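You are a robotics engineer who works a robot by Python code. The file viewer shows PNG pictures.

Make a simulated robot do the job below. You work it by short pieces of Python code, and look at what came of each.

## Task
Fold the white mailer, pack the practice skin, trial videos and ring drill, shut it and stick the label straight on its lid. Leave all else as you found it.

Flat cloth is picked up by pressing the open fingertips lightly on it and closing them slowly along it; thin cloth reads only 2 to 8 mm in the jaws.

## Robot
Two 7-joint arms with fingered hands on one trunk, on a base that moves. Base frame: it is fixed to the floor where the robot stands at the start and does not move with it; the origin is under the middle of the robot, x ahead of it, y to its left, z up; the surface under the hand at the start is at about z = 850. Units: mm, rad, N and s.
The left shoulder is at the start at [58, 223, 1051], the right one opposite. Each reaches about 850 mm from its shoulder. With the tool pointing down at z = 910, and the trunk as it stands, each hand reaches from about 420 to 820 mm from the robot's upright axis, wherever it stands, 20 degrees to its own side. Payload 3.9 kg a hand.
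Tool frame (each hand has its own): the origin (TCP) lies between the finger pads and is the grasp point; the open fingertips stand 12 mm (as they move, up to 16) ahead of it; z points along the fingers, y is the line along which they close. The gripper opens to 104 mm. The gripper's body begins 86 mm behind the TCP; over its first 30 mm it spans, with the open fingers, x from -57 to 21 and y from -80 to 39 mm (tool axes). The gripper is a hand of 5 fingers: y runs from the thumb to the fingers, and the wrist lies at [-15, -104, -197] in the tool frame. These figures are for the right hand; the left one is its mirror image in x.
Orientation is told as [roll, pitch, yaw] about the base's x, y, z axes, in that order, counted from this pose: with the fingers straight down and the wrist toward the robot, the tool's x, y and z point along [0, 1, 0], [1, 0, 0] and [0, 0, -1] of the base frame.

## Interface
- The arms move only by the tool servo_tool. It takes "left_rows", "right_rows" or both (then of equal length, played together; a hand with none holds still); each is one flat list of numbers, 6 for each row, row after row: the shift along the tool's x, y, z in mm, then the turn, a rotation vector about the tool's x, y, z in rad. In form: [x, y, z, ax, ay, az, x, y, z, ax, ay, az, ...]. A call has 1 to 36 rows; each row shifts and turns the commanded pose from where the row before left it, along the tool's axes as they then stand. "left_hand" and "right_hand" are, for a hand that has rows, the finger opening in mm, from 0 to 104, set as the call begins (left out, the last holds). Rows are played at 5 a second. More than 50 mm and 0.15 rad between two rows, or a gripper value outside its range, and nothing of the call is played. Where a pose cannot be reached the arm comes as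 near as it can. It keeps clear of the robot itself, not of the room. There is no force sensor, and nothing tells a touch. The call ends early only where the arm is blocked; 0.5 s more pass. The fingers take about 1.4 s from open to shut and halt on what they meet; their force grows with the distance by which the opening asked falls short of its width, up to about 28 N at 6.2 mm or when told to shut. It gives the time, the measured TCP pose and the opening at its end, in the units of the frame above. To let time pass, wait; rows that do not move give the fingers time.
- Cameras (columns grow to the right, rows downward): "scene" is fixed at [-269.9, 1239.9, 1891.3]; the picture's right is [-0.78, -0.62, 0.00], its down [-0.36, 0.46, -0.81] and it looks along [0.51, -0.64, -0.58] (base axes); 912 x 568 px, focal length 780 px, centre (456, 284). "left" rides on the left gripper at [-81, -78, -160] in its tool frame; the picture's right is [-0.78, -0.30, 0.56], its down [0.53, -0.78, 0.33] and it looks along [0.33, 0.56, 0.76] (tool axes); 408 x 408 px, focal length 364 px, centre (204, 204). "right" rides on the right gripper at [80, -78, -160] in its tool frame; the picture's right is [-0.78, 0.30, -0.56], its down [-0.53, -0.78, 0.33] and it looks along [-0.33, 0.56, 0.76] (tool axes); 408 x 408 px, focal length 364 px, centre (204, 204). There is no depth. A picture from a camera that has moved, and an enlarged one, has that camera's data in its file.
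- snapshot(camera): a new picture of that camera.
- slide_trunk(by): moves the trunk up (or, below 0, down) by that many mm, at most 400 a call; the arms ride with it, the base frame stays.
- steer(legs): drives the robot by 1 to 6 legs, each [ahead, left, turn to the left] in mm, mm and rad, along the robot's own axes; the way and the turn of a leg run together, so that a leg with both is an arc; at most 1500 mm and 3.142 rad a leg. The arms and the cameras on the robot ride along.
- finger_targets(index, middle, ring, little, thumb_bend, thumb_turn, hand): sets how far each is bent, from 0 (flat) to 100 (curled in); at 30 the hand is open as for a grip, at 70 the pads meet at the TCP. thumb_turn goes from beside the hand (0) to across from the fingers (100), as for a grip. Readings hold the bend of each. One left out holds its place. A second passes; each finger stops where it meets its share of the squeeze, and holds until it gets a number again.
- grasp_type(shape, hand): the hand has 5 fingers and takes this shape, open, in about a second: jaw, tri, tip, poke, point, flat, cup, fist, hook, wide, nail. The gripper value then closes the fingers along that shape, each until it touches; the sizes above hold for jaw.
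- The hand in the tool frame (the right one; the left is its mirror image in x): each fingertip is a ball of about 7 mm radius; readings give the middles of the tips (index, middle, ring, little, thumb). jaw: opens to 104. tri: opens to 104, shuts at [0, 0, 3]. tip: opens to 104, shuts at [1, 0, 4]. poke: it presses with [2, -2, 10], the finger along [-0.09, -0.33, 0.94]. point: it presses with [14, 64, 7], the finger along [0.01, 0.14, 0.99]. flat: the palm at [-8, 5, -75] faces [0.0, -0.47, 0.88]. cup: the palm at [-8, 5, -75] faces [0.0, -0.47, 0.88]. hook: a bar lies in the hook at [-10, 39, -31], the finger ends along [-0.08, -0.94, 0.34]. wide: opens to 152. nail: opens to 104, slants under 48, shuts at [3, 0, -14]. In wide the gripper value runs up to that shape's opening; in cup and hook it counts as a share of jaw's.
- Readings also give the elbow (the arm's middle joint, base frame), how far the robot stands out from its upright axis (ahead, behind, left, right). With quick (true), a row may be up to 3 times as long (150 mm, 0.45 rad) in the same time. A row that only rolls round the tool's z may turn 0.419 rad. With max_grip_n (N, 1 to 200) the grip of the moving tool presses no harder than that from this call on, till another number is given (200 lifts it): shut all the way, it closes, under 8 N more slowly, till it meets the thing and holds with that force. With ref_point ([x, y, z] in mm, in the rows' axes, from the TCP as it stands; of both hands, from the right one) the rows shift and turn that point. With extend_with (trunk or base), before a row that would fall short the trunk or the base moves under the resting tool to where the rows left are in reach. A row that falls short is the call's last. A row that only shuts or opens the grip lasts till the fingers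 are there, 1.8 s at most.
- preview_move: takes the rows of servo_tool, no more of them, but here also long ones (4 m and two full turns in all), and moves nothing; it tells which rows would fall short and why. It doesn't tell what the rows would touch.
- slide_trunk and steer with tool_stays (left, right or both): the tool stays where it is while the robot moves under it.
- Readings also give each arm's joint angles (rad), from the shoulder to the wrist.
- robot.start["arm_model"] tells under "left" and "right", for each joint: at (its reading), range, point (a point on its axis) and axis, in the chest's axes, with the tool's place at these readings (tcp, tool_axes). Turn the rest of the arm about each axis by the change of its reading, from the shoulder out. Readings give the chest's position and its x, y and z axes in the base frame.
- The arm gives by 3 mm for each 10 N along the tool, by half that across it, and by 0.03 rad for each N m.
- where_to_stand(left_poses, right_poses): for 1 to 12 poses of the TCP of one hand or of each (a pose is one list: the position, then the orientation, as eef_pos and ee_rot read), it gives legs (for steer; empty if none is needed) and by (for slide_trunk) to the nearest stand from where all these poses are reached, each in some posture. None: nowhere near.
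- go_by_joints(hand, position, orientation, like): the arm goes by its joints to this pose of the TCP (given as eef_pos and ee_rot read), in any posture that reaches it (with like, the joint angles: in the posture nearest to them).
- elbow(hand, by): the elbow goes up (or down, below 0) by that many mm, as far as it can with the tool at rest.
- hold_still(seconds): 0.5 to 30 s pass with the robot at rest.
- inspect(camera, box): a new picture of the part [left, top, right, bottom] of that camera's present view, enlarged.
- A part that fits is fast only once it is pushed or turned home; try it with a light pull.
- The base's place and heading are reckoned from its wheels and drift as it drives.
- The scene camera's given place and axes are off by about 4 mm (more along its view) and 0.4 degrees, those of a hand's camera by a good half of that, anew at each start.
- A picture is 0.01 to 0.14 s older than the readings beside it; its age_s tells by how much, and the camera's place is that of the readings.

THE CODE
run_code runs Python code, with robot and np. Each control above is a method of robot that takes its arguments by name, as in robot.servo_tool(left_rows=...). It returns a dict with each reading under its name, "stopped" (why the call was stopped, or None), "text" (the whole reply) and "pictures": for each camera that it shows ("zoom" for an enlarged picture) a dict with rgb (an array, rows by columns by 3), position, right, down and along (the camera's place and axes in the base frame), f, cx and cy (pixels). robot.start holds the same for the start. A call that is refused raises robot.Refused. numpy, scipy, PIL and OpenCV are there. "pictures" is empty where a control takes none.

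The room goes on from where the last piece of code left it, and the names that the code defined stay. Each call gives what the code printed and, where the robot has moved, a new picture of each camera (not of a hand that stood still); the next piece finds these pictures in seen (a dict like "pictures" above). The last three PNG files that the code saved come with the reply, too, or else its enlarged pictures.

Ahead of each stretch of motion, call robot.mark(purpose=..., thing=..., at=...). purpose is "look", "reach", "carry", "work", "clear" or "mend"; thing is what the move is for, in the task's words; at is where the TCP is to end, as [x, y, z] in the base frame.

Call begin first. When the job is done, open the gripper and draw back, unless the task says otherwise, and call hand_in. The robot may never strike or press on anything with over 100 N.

Request:
begin()

```text
The code runs in /workdir/runs/start0.
t: 0.0
left_eef_pos: [445.4, 416.1, 961.2]
left_ee_rot: [-0.002, 0.002, -0.001]
left_width: 103.7
left_shape: jaw
left_bend: [30.0, 30.0, 30.0, 30.0, 30.0, 97.0]
left_fingertips: [[-5.9, 58.0, 3.0], [11.0, 58.9, 5.1], [27.9, 59.8, -0.4], [43.5, 57.2, -19.7], [-0.5, -58.8, 2.4]]
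left_joint angles: [0.745, 1.068, 0.152, 2.037, 1.14, -1.848, 0.347]
left_elbow: [159.0, 510.7, 929.9]
right_eef_pos: [436.4, -8.1, 987.2]
right_ee_rot: [-0.002, 0.002, 0.001]
right_width: 103.5
right_shape: jaw
right_bend: [30.0, 30.0, 30.0, 30.0, 30.0, 97.0]
right_fingertips: [[6.1, 57.8, 2.9], [-11.4, 58.1, 4.1], [-27.7, 59.2, -0.3], [-42.8, 56.7, -19.0], [-0.1, -59.3, 2.3]]
right_joint angles: [1.85, 0.328, -1.22, 2.046, -1.969, 1.925, -1.587]
right_elbow: [369.7, -311.6, 1092.8]
trunk travel left (down, up): [-175.0, 216.0]
robot x, y, heading: [-0.1, -0.3, -0.002]
stands out: [521.0, 424.0, 589.0, 375.0]
chest position: [20.1, 1.8, 1056.8]
chest axes: [[0.9858, -0.0003, -0.1681], [0.0, 1.0, -0.0017], [0.1681, 0.0017, 0.9858]]
at 0 s; pictures: scene, right, left
```

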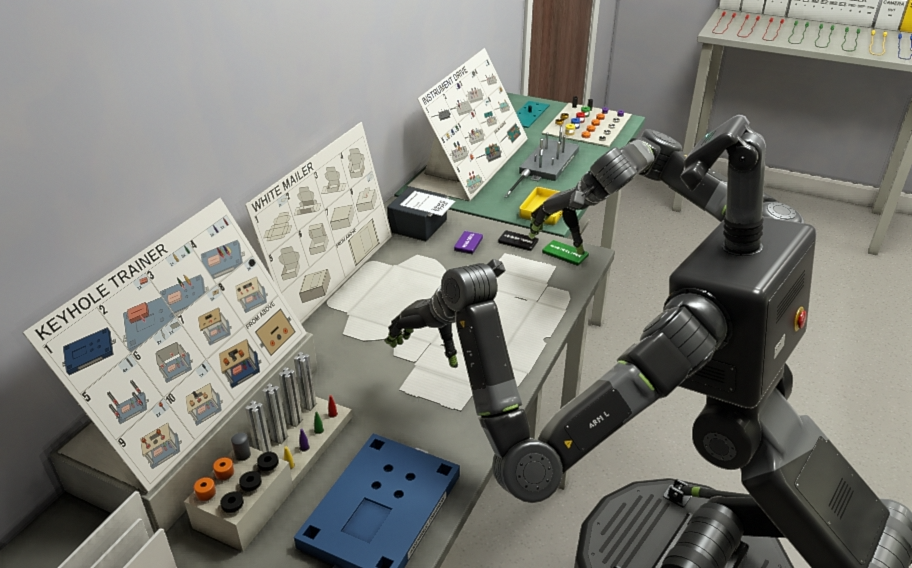

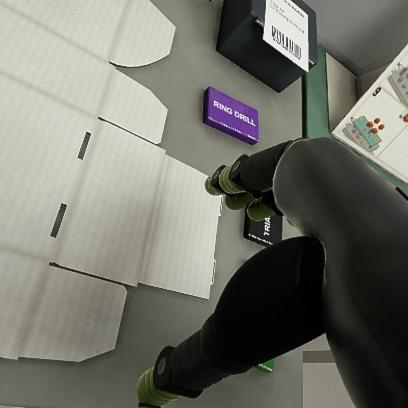

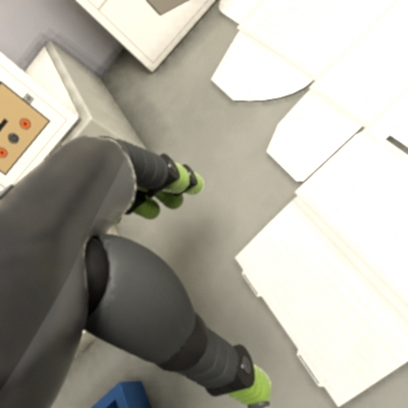

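```python
from PIL import Image
import json
print(robot.start.keys())
print(robot.start['arm_model'])
def sv(p,name):
    Image.fromarray(p['rgb']).save(name)
r=robot.inspect(camera='scene',box=[240,115,400,325]); sv(r['pictures']['zoom'],'a.png'); print(r['text'])
print({k:(v if k!='rgb' else v.shape) for k,v in r['pictures']['zoom'].items()})
r=robot.inspect(camera='scene',box=[320,180,620,420]); sv(r['pictures']['zoom'],'b.png')
r=robot.inspect(camera='scene',box=[380,175,600,290]); sv(r['pictures']['zoom'],'c.png')
```

```text
dict_keys(['stopped', 'text', 't', 'left_eef_pos', 'left_ee_rot', 'left_width', 'left_shape', 'left_bend', 'left_fingertips', 'left_joint angles', 'left_elbow', 'right_eef_pos', 'right_ee_rot', 'right_width', 'right_shape', 'right_bend', 'right_fingertips', 'right_joint angles', 'right_elbow', 'trunk travel left (down, up)', 'robot x, y, heading', 'stands out', 'chest position', 'chest axes', 'pictures', 'arm_model'])
{'left': {'at': [0.74473, 1.06762, 0.15219, 2.03662, 1.14022, -1.8483, 0.34767], 'range': [[-1.15192, 2.96706], [-0.40143, 2.56563], [-2.56563, 2.56563], [0.03491, 2.51327], [-2.86234, 2.86234], [-2.00713, 2.00713], [-3.00197, 3.00197]], 'point': [[38.2, 151.8, 0.7], [38.2, 221.3, 0.8], [70.4, 307.4, -33.9], [158.1, 509.9, -99.3], [210.4, 494.3, -17.0], [296.9, 426.6, 156.8], [337.0, 426.7, 119.1]], 'axis': [[0.0003, -1.0, -0.0017], [0.7342, -0.0009, 0.679], [-0.3272, -0.8767, 0.3526], [0.6993, -0.4756, -0.5336], [-0.4209, 0.3295, -0.8452], [-0.2332, -0.9397, -0.2502], [-0.7278, -0.0019, 0.6858]], 'slides': [False, False, False, False, False, False, False], 'tcp': [433.1, 412.1, -20.0], 'tool_axes': [[-0.0005, 1.0, 0.0023], [0.9857, 0.0001, 0.1686], [0.1686, 0.0024, -0.9857]]}, 'right': {'at': [1.84953, 0.3276, -1.21981, 2.04587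, -1.96925, 1.92457, -1.58581], 'range': [[-1.15192, 2.96706], [-0.40143, 2.56563], [-2.56563, 2.56563], [0.03491, 2.51327], [-2.86234, 2.86234], [-2.00713, 2.00713], [-3.00197, 3.00197]], 'point': [[38.3, -155.3, 0.2], [38.3, -224.8, 0.0], [127.8, -256.5, 25.7], [340.3, -312.5, 94.0], [334.8, -219.4, 126.6], [284.9, -26.7, 178.0], [324.9, -26.6, 140.3]], 'axis': [[0.0003, -1.0, -0.0017], [0.2767, 0.0017, -0.961], [0.9099, -0.322, 0.2614], [-0.366, -0.3271, 0.8712], [-0.2429, 0.9373, 0.2498], [-0.686, 0.0161, -0.7274], [0.7275, 0.0018, -0.6861]], 'slides': [False, False, False, False, False, False, False], 'tcp': [421.0, -11.2, 1.2], 'tool_axes': [[-0.0006, 1.0, 0.002], [0.9858, 0.0002, 0.1682], [0.1682, 0.0021, -0.9858]]}}
2.70 times; it has an f, cx and cy of its own
{'position': array([-269.9, 1239.9, 1891.3]), 'right': array([-0.7832, -0.6218,  0.    ]), 'down': array([-0.3626,  0.4568, -0.8123]), 'along': array([ 0.505 , -0.6362, -0.5833]), 'f': 2110.5, 'cx': 823.8, 'cy': 457.1, 'age_s': 0.038, 'rgb': (568, 912, 3)}
at 0 s; pictures: a.png, b.png, c.png
```

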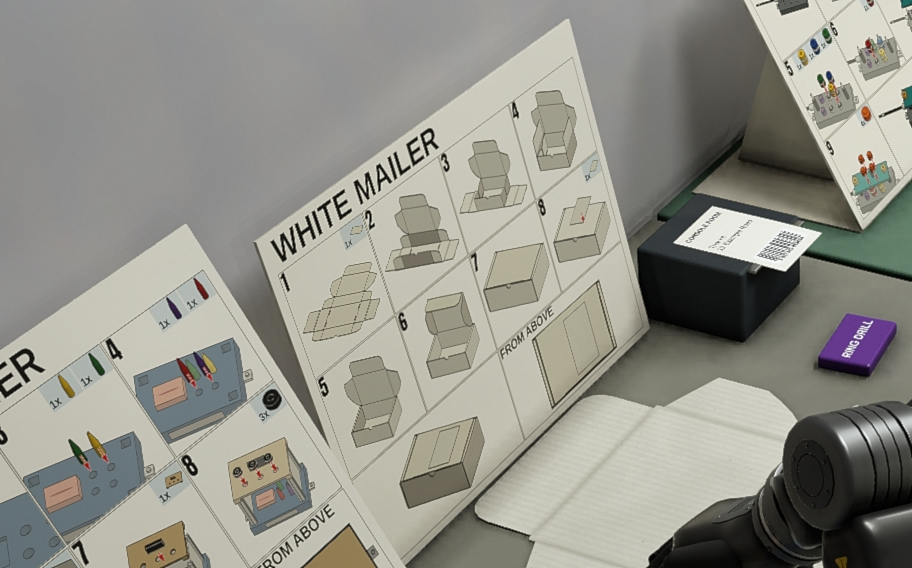

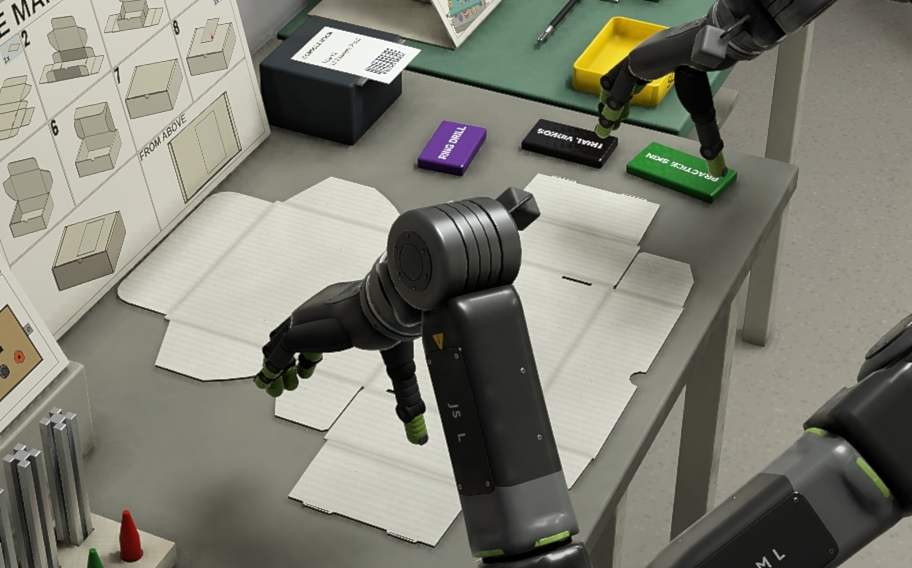

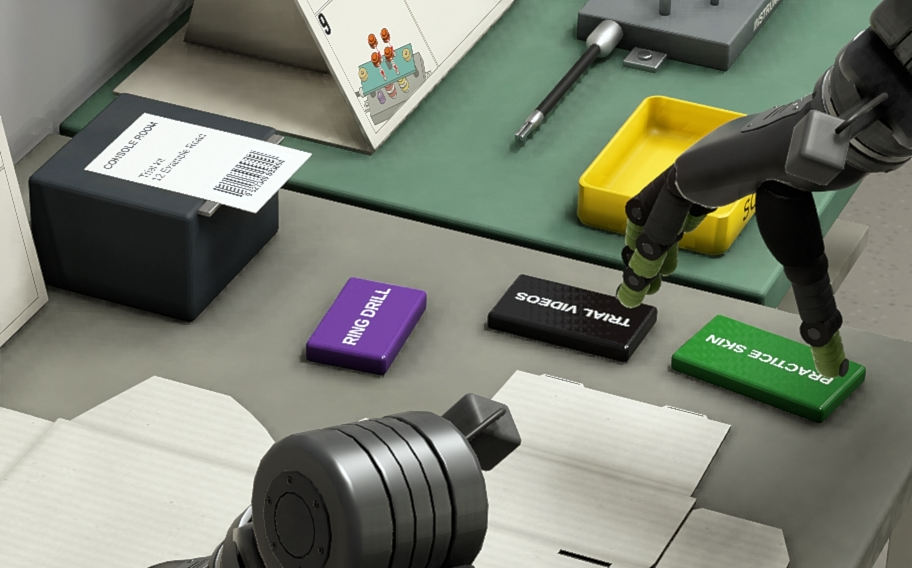

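```python
import cv2
def project(p,P):
    P=np.atleast_2d(np.array(P,float))-p['position']
    z=P@p['along']
    return np.stack([p['cx']+p['f']*(P@p['right'])/z, p['cy']+p['f']*(P@p['down'])/z],-1)
def ray(p,u,v):
    d=p['along']+p['right']*(u-p['cx'])/p['f']+p['down']*(v-p['cy'])/p['f']
    return d/np.linalg.norm(d)
def onz(p,u,v,z=850):
    d=ray(p,u,v); t=(z-p['position'][2])/d[2]
    return p['position']+t*d
S0=robot.start['pictures']
for i,b in enumerate([[255,175,330,265],[315,130,395,215],[262,230,345,305]]):
    r=robot.inspect(camera='scene',box=b); sv(r['pictures']['zoom'],f'z{i}.png'); print(r['text'])
```

```text
6.31 times; it has an f, cx and cy of its own
6.68 times; it has an f, cx and cy of its own
7.57 times; it has an f, cx and cy of its own
at 0 s; pictures: z0.png, z1.png, z2.png
```

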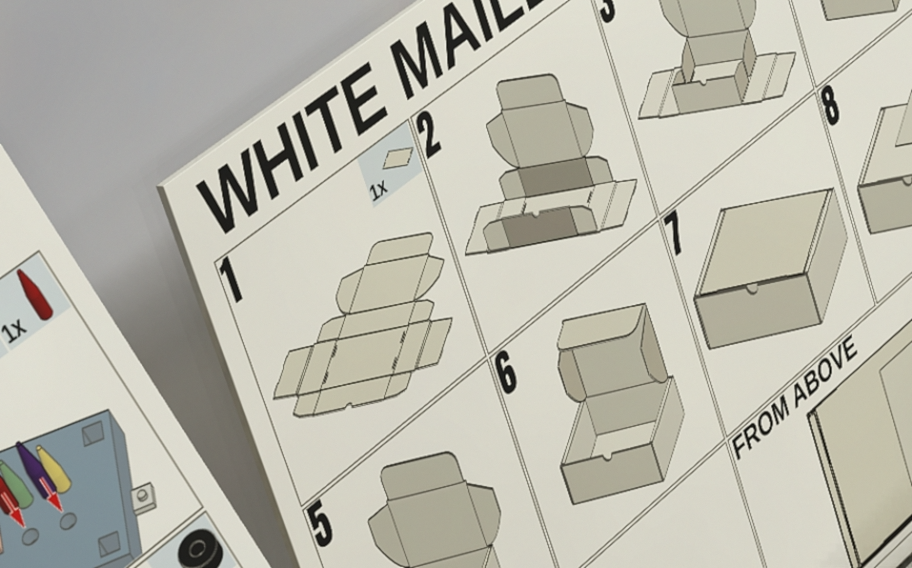

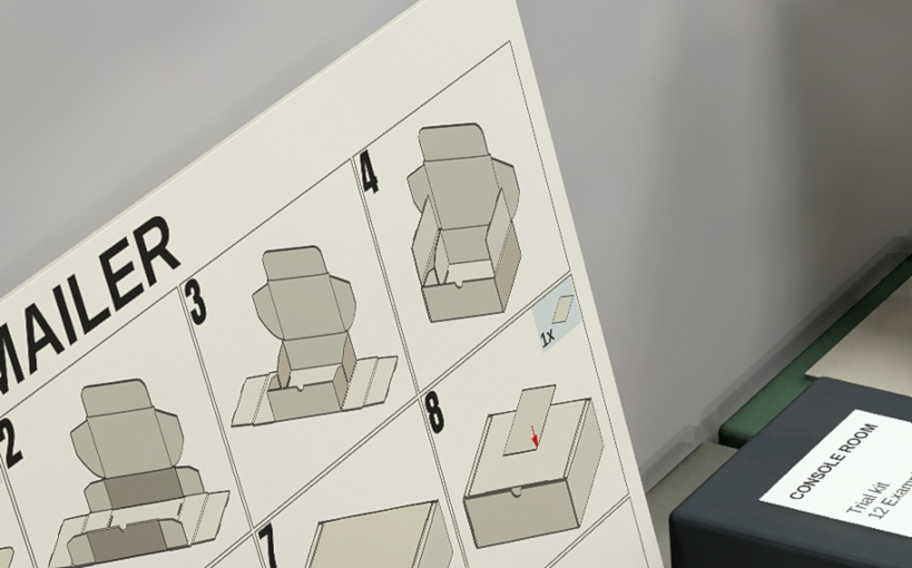

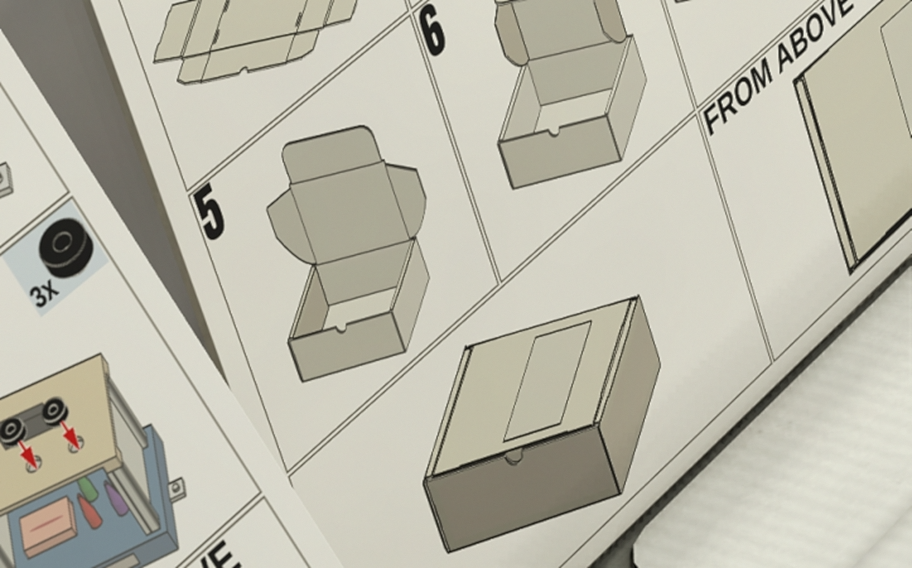

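```python
def ortho(p,x0,x1,y0,y1,z=850,s=1.5,grid=True):
    # image: up = +x, right = -y
    W=int((y1-y0)*s);H=int((x1-x0)*s)
    ys=y1-(np.arange(W)+.5)/s; xs=x1-(np.arange(H)+.5)/s
    Y,X=np.meshgrid(ys,xs)
    P=np.stack([X.ravel(),Y.ravel(),np.full(X.size,z)],-1)
    uv=project(p,P).reshape(H,W,2).astype(np.float32)
    im=cv2.remap(p['rgb'],uv[...,0]-0.5,uv[...,1]-0.5,cv2.INTER_CUBIC)
    if grid:
        im=im.copy()
        for x in range(int(np.ceil(x0/50))*50,int(x1)+1,50):
            v=int((x1-x)*s); cv2.line(im,(0,v),(12,v),(255,0,0),1); cv2.putText(im,str(x),(14,v+4),0,0.4,(255,0,0),1)
            for y in range(int(np.ceil(y0/50))*50,int(y1)+1,50):
                u=int((y1-y)*s); cv2.drawMarker(im,(u,v),(255,0,0),0,5,1)
        for y in range(int(np.ceil(y0/50))*50,int(y1)+1,50):
            u=int((y1-y)*s); cv2.putText(im,str(y),(u-12,12),0,0.4,(255,0,0),1)
    return im
def save(im,n): Image.fromarray(im).save(n)
Z0=robot.inspect(camera='scene',box=[320,180,620,420])['pictures']['zoom']
save(ortho(Z0,300,900,-200,500,s=1.5),'a.png')
R0=robot.inspect(camera='right',box=[0,0,408,408])['pictures']['zoom']
L0=robot.inspect(camera='left',box=[0,0,408,408])['pictures']['zoom']
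print(R0['rgb'].shape)
save(ortho(R0,300,900,-200,500,s=1.5),'b.png')
save(ortho(L0,300,900,-200,500,s=1.5),'c.png')
```

```text
(408, 408, 3)
at 0 s; pictures: a.png, b.png, c.png
```

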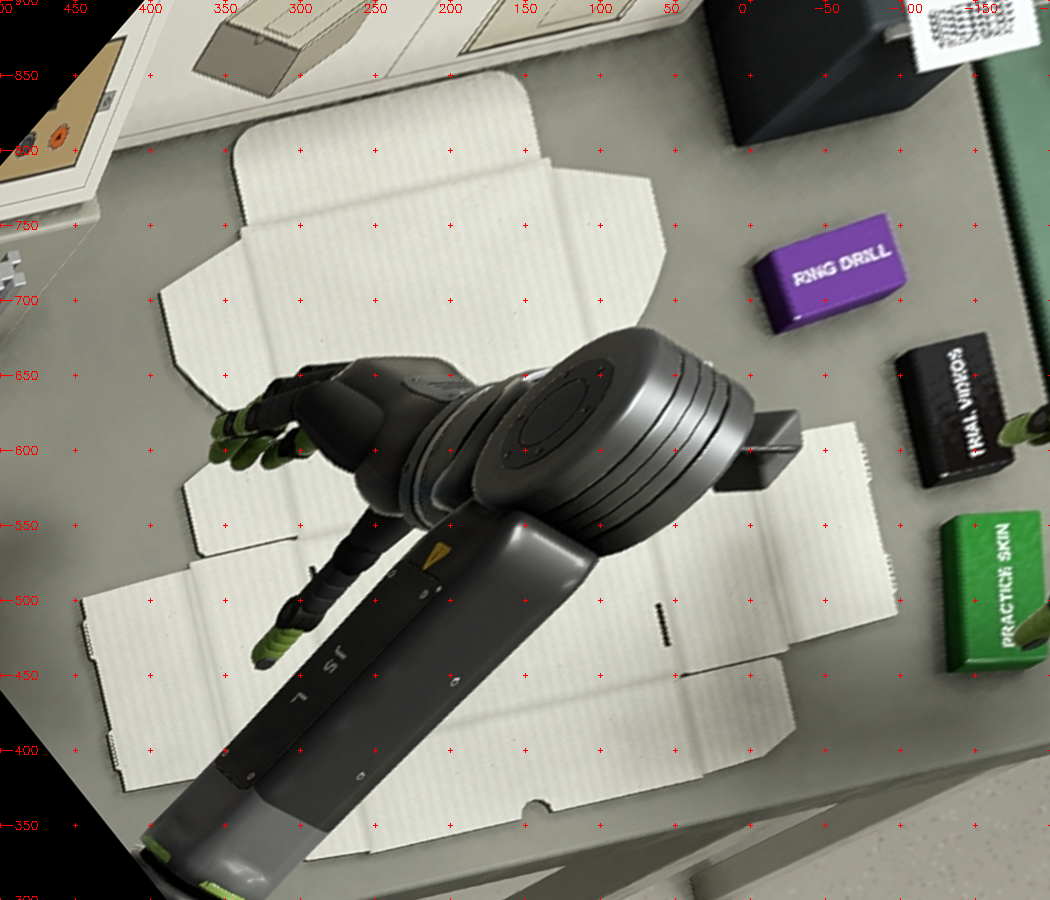

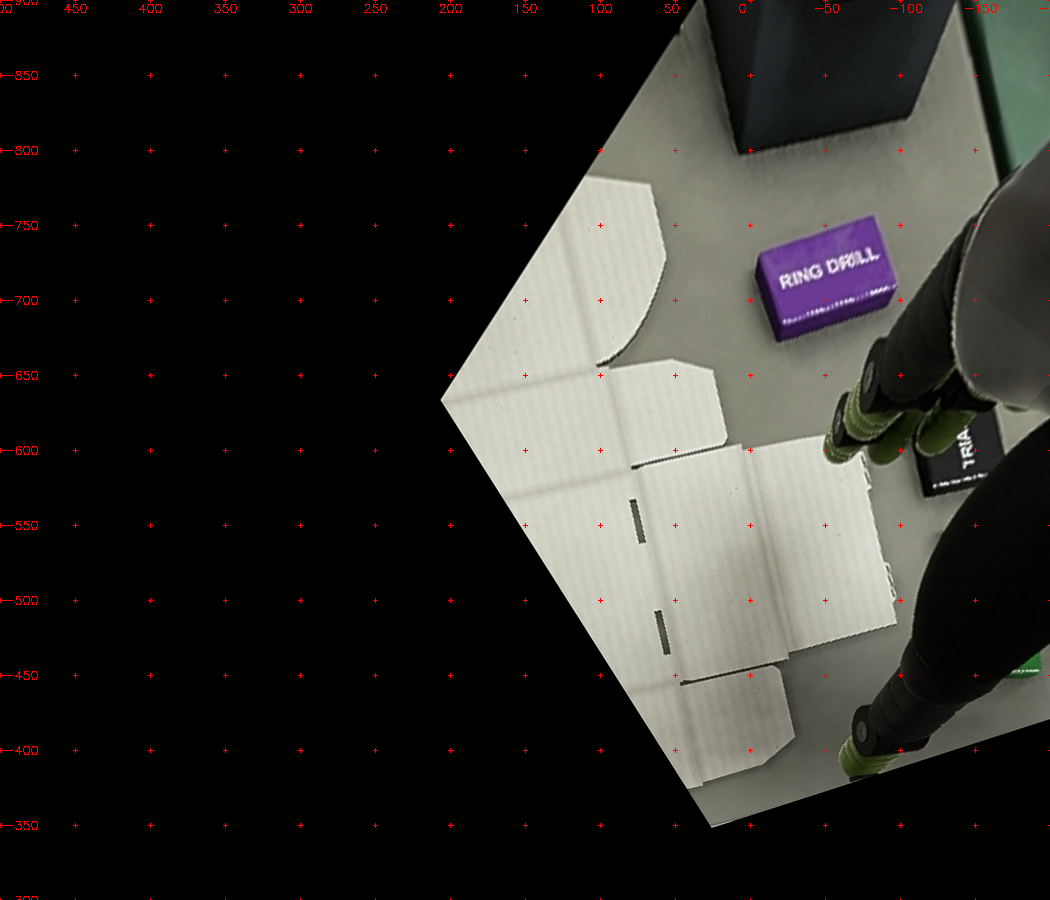

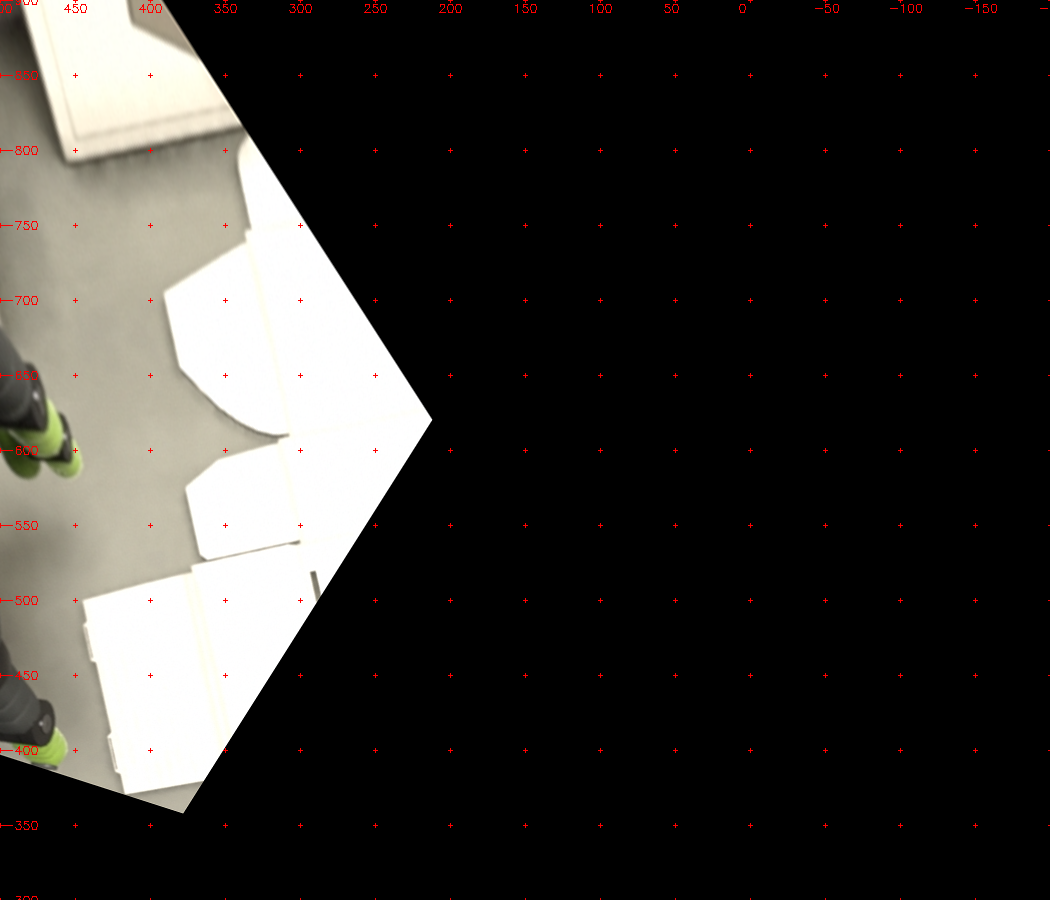

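```python
RZ=[robot.inspect(camera='right',box=b)['pictures']['zoom'] for b in ([30,110,130,210],[30,190,130,290],[130,130,230,230],[130,210,230,310])]
im=np.vstack([np.hstack([RZ[0]['rgb'],RZ[2]['rgb']]),np.hstack([RZ[1]['rgb'],RZ[3]['rgb']])]); save(im,'a.png')
SZ=robot.inspect(camera='scene',box=[470,245,590,345])['pictures']['zoom']; sv(SZ,'b.png')
SZ2=robot.inspect(camera='scene',box=[380,320,520,420])['pictures']['zoom']; sv(SZ2,'c.png')
```

```text
at 0 s; pictures: a.png, b.png, c.png
```

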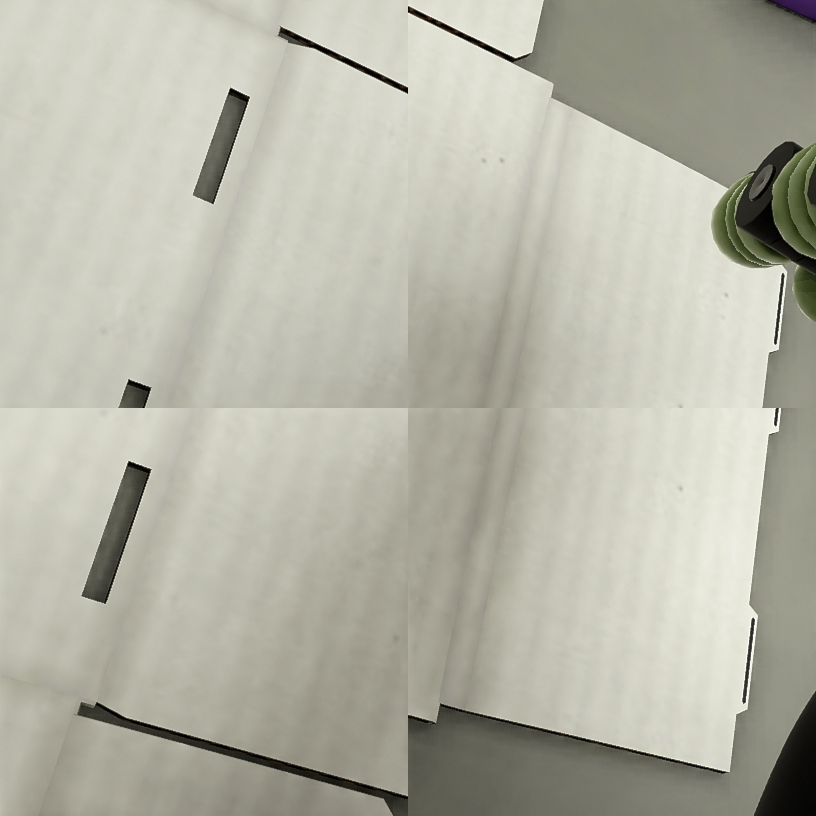

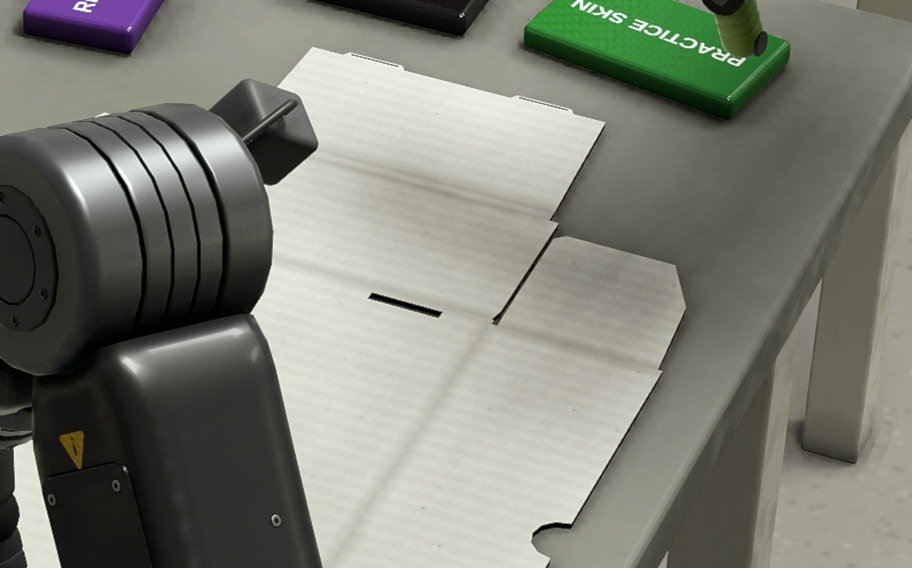

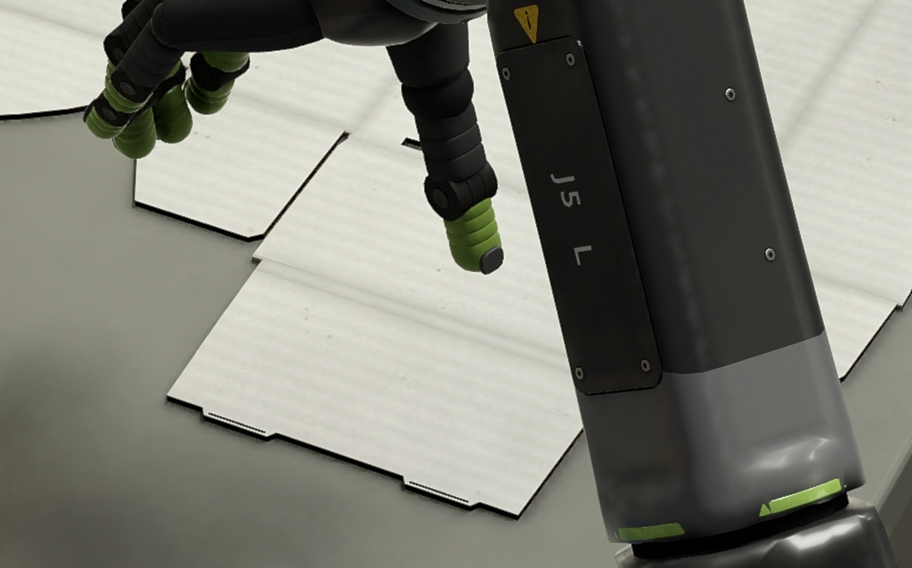

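```python
def tri(*obs):
    A=np.zeros((3,3));b=np.zeros(3)
    for p,u,v in obs:
        d=ray(p,u,v);M=np.eye(3)-np.outer(d,d);A+=M;b+=M@p['position']
    X=np.linalg.solve(A,b)
    return X.round(1),[np.round(np.linalg.norm(np.cross(X-p['position'],ray(p,u,v))),1) for p,u,v in obs]
print('inner R front corner',tri((RZ[3],729-408,772-408),(SZ,605,123)))
print('outer R front corner',tri((RZ[3],436-408,721-408),(SZ,558,222)))
print('slit',tri((RZ[1],79,704-408),(SZ,495,324)))
print('slot front end',tri((RZ[1],93,599-408),(SZ,440,315)))
print('slot back end',tri((RZ[1],140,465-408),(SZ,371,295)))
LZ=[robot.inspect(camera='left',box=b)['pictures']['zoom'] for b in ([220,120,320,220],[310,90,408,188],[220,220,320,320],[280,308,380,408])]
im=np.vstack([np.hstack([LZ[0]['rgb'],LZ[1]['rgb']]),np.hstack([LZ[2]['rgb'],LZ[3]['rgb']])]); save(im,'a.png')
```

```text
inner R front corner (array([486.2, -96.2, 851.7]), [np.float64(2.4), np.float64(2.4)])
outer R front corner (array([463. , -24.7, 851.6]), [np.float64(2.4), np.float64(2.4)])
slit (array([445.9,  47.7, 851.2]), [np.float64(1.7), np.float64(1.7)])
slot front end (array([465.7,  55.8, 850.7]), [np.float64(2.2), np.float64(2.2)])
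slot back end (array([494.7,  62. , 850.6]), [np.float64(1.9), np.float64(1.9)])
at 0 s; pictures: a.png
```

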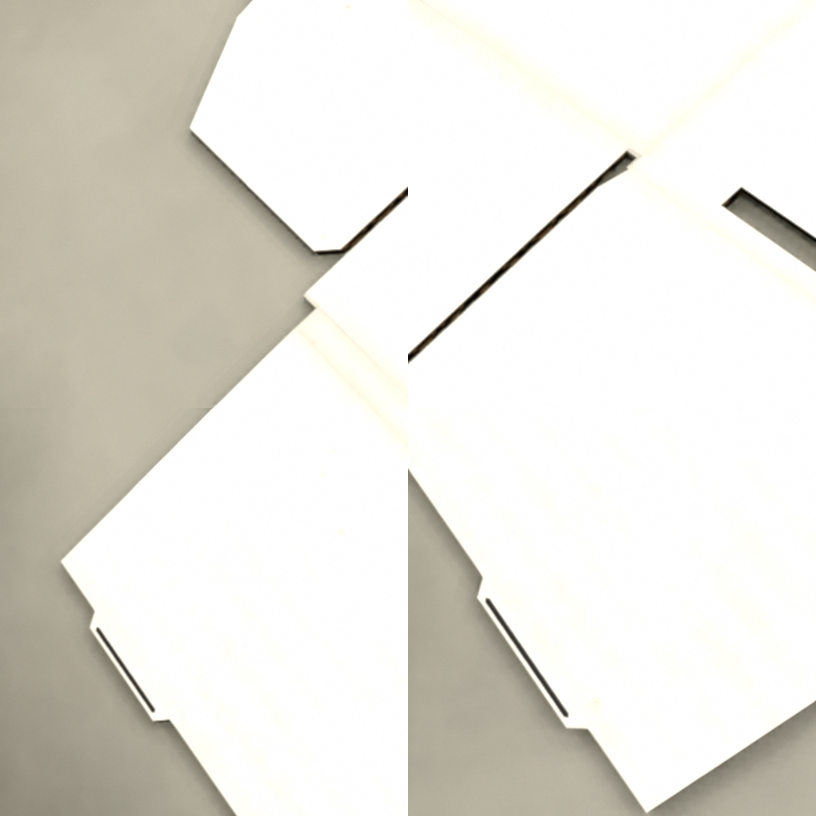

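```python
print('inner L back corner',tri((LZ[2],62,561-408),(SZ2,167,397)))
print('inner L front corner',tri((LZ[3],647-408,811-408),(SZ2,519,514)))
print('outer L back corner',tri((LZ[0],304,296),(SZ2,253,258)))
print('slit',tri((LZ[1],630-408,150),(SZ2,346,131)))
zt=851.7
pts={'innerL back':onz(LZ[2],62,561-408,zt),'innerL front':onz(LZ[3],647-408,811-408,zt),'outerL back':onz(LZ[0],304,296,zt),'slitL back':onz(LZ[1],630-408,150,zt),
'slotL back a':onz(LZ[1],741-408,188,zt),'slotL back b':onz(LZ[1],723-408,206,zt),
'innerR front':onz(RZ[3],729-408,772-408,zt),'outerR front':onz(RZ[3],436-408,721-408,zt),'outerR back':onz(RZ[2],553-408,85,zt),
'slitR front':onz(RZ[1],79,704-408,zt),'slitR back':onz(RZ[0],281,28,zt),
'slotRb1':onz(RZ[0],231,88,zt),'slotRb2':onz(RZ[0],250,96,zt),'slotRb3':onz(RZ[0],193,195,zt),'slotRb4':onz(RZ[0],213,204,zt),
'slotRf1':onz(RZ[1],129,461-408,zt),'slotRf2':onz(RZ[1],151,469-408,zt),'slotRf3':onz(RZ[1],82,596-408,zt),'slotRf4':onz(RZ[1],105,604-408,zt)}
for k,v in pts.items(): print(k,v.round(1))
d=pts['slitL back']-pts['slitR back']; print(np.degrees(np.arctan2(d[1],d[0]))-90, np.linalg.norm(d))
d=pts['innerL front']-pts['innerR front']; print(np.degrees(np.arctan2(d[1],d[0]))-90, np.linalg.norm(d))
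d=pts['outerL back']-pts['outerR back']; print(np.degrees(np.arctan2(d[1],d[0]))-90, np.linalg.norm(d))
```

```text
inner L back corner (array([500.5, 445. , 848.9]), [np.float64(0.4), np.float64(0.4)])
inner L front corner (array([371.2, 416.2, 851.4]), [np.float64(0.5), np.float64(0.5)])
outer L back corner (array([524.1, 373.1, 848.2]), [np.float64(0.7), np.float64(0.7)])
slit (array([542.5, 299.6, 848. ]), [np.float64(1.2), np.float64(1.2)])
innerL back [498.6 443.7 851.7]
innerL front [370.7 415.8 851.7]
outerL back [521.3 372.5 851.7]
slitL back [538.8 299.9 851.7]
slotL back a [518.9 289.7 851.7]
slotL back b [517.7 293.9 851.7]
innerR front [483.8 -96.9 851.7]
outerR front [460.6 -25.4 851.7]
outerR back [602.1   6.5 851.7]
slitR front [444.1  47.2 851.7]
slitR back [587.8  79.1 851.7]
slotRb1 [565.5  80.3 851.7]
slotRb2 [566.6  76.  851.7]
slotRb3 [536.4  73.9 851.7]
slotRb4 [537.2  69.5 851.7]
slotRf1 [491.7  63.8 851.7]
slotRf2 [492.6  59.4 851.7]
slotRf3 [462.6  57.3 851.7]
slotRf4 [463.4  52.9 851.7]
12.510487534760088 226.1983963498027
12.441234312693055 525.0954326374148
12.444975368160911 374.8245436614012
at 0 s; pictures: none, as the robot has not moved
```

```python
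from scipy.spatial.transform import Rotation as Rot
TH=np.radians(12.45); O=np.array([491.45,173.55,850.0])
RB=Rot.from_euler('z',TH).as_matrix()
def B(p): return O+np.array(p,float)@RB.T
def iB(P): return (np.array(P,float)-O)@RB
def orthoB(p,x0,x1,y0,y1,z=1.5,s=1.5,grid=50):
    W=int((y1-y0)*s);H=int((x1-x0)*s)
    ys=y1-(np.arange(W)+.5)/s; xs=x1-(np.arange(H)+.5)/s
    Y,X=np.meshgrid(ys,xs)
    P=B(np.stack([X.ravel(),Y.ravel(),np.full(X.size,z)],-1))
    uv=project(p,P).reshape(H,W,2).astype(np.float32)
    im=cv2.remap(p['rgb'],uv[...,0]-0.5,uv[...,1]-0.5,cv2.INTER_CUBIC)
    if grid:
        g=grid
        for x in range(int(np.ceil(x0/g))*g,int(x1)+1,g):
            v=int((x1-x)*s); cv2.putText(im,str(x),(2,v+4),0,0.4,(255,0,0),1)
            for y in range(int(np.ceil(y0/g))*g,int(y1)+1,g):
                u=int((y1-y)*s); cv2.drawMarker(im,(u,v),(255,0,0),0,5,1)
        for y in range(int(np.ceil(y0/g))*g,int(y1)+1,g):
            u=int((y1-y)*s); cv2.putText(im,str(y),(u-12,12),0,0.4,(255,0,0),1)
    return im
for k,v in pts.items(): print(k,iB(v).round(1))
Z1=robot.inspect(camera='scene',box=[300,170,640,440])['pictures']['zoom']
save(orthoB(Z1,-220,420,-420,400,s=1.5),'a.png')
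save(orthoB(R0,-200,300,-350,50,s=2),'b.png')
```

```text
innerL back [ 65.2 262.3   1.7]
innerL front [-65.7 262.6   1.7]
outerL back [ 72.1 187.8   1.7]
slitL back [ 73.5 113.2   1.7]
slotL back a [ 51.8 107.5   1.7]
slotL back b [ 51.6 111.9   1.7]
innerR front [ -65.8 -262.5    1.7]
outerR front [ -73.  -187.7    1.7]
outerR back [  72.  -187.     1.7]
slitR front [ -73.5 -113.2    1.7]
slitR back [  73.7 -113.     1.7]
slotRb1 [  52.2 -107.     1.7]
slotRb2 [  52.4 -111.4    1.7]
slotRb3 [  22.4 -107.     1.7]
slotRb4 [  22.3 -111.5    1.7]
slotRf1 [ -23.4 -107.2    1.7]
slotRf2 [ -23.4 -111.7    1.7]
slotRf3 [ -53.3 -107.3    1.7]
slotRf4 [ -53.4 -111.8    1.7]
at 0 s; pictures: a.png, b.png
```

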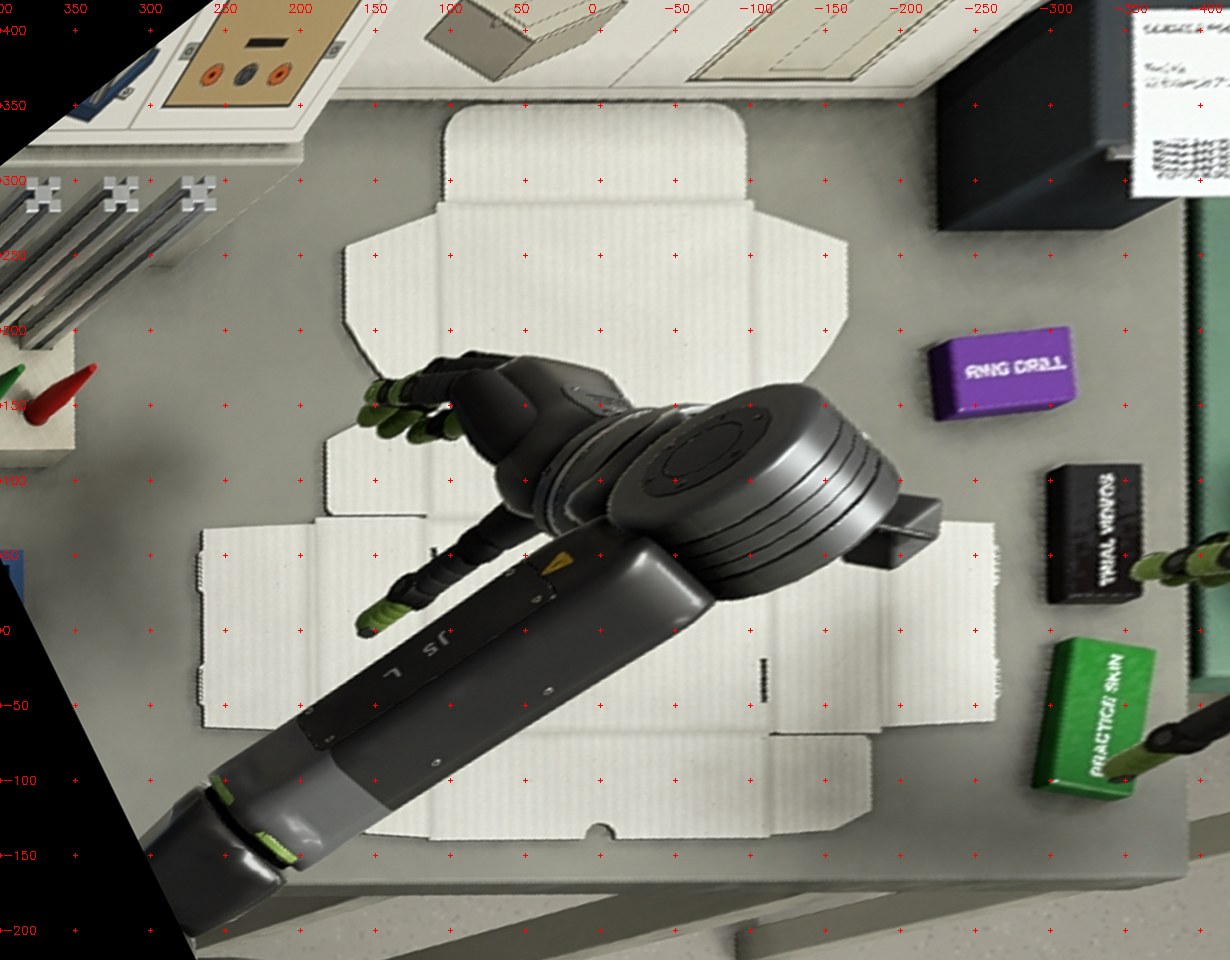

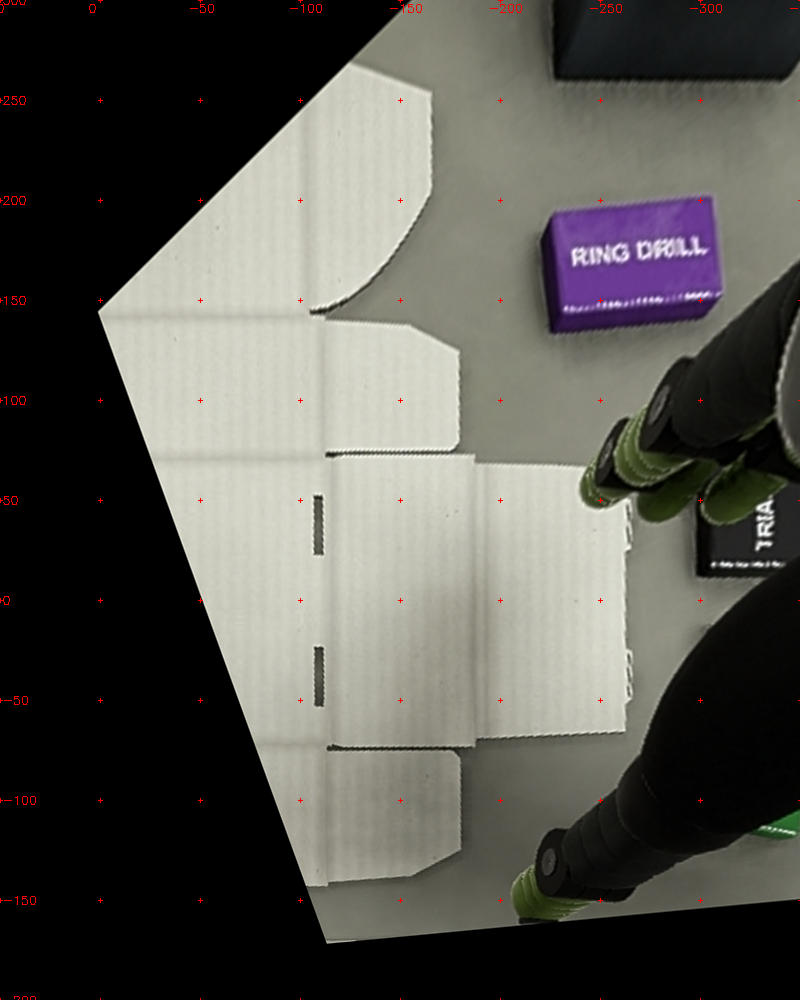

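```python
a=robot.inspect(camera='scene',box=[375,285,475,375])['pictures']['zoom']; sv(a,'a.png')
t=[robot.inspect(camera=c,box=b)['pictures']['zoom']['rgb'] for c,b in (('right',[195,145,295,245]),('right',[125,328,205,408]),('left',[120,140,220,240]),('left',[205,328,285,408]))]
save(np.vstack([np.hstack(t[:2]),np.hstack(t[2:])]),'b.png')
im=orthoB(R0,-150,270,-280,0,s=2.5,grid=0).astype(float).mean(2)
bl=cv2.GaussianBlur(im,(0,0),12)
save(np.clip(128+(cv2.GaussianBlur(im,(0,0),1.5)-bl)*10,0,255).astype(np.uint8),'c.png')
def prof(p,fixed,rng,axis):
    s=np.arange(*rng,0.5)
    out=[]
    for f in fixed:
        P=np.stack([np.full(s.size,f),s,np.full(s.size,1.7)],-1) if axis=='v' else np.stack([s,np.full(s.size,f),np.full(s.size,1.7)],-1)
        uv=project(p,B(P)).astype(np.float32)
        out.append(cv2.remap(p['rgb'].astype(np.float32).mean(2),uv[None,:,0]-.5,uv[None,:,1]-.5,cv2.INTER_LINEAR)[0])
    m=np.mean(out,0); return s,m
from scipy.signal import find_peaks
for name,fx,rng,ax in [('side',np.arange(-18,18,1),(-255,-90),'v'),('ear',np.arange(85,125,1),(-170,-60),'v'),('flap',np.arange(170,230,1),(-150,-85),'v'),('u',np.arange(-100,-88,1),(-100,200),'u')]:
    s,m=prof(R0,fx,rng,ax); pk,pr=find_peaks(-m,prominence=4); print(name,s[pk],pr['prominences'].round())
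s,m=prof(Z1,np.arange(-90,90,1),(200,340),'u'); pk,pr=find_peaks(-m,prominence=3); print('tuck',s[pk])
s,m=prof(Z1,np.arange(-90,-20,1),(-130,-20),'u'); pk,pr=find_peaks(-m,prominence=3); print('front',s[pk])
```

```text
side [-193.  -187.  -116.   -96.5] [10. 63. 19.  4.]
ear [-163.  -148.  -140.5 -133.  -125.  -111.5  -96.   -88.   -80.5  -73.
  -65.5] [ 4.  5.  5.  4.  4. 22.  5.  5.  5.  5.  4.]
flap [-138.5 -131.  -123.5 -115.5 -103.5] [ 4.  5.  5.  5. 22.]
u [-72.5  70.5 141.5] [18. 21. 19.]
tuck [284.5]
front [-95. -68.]
at 0 s; pictures: a.png, b.png, c.png
```

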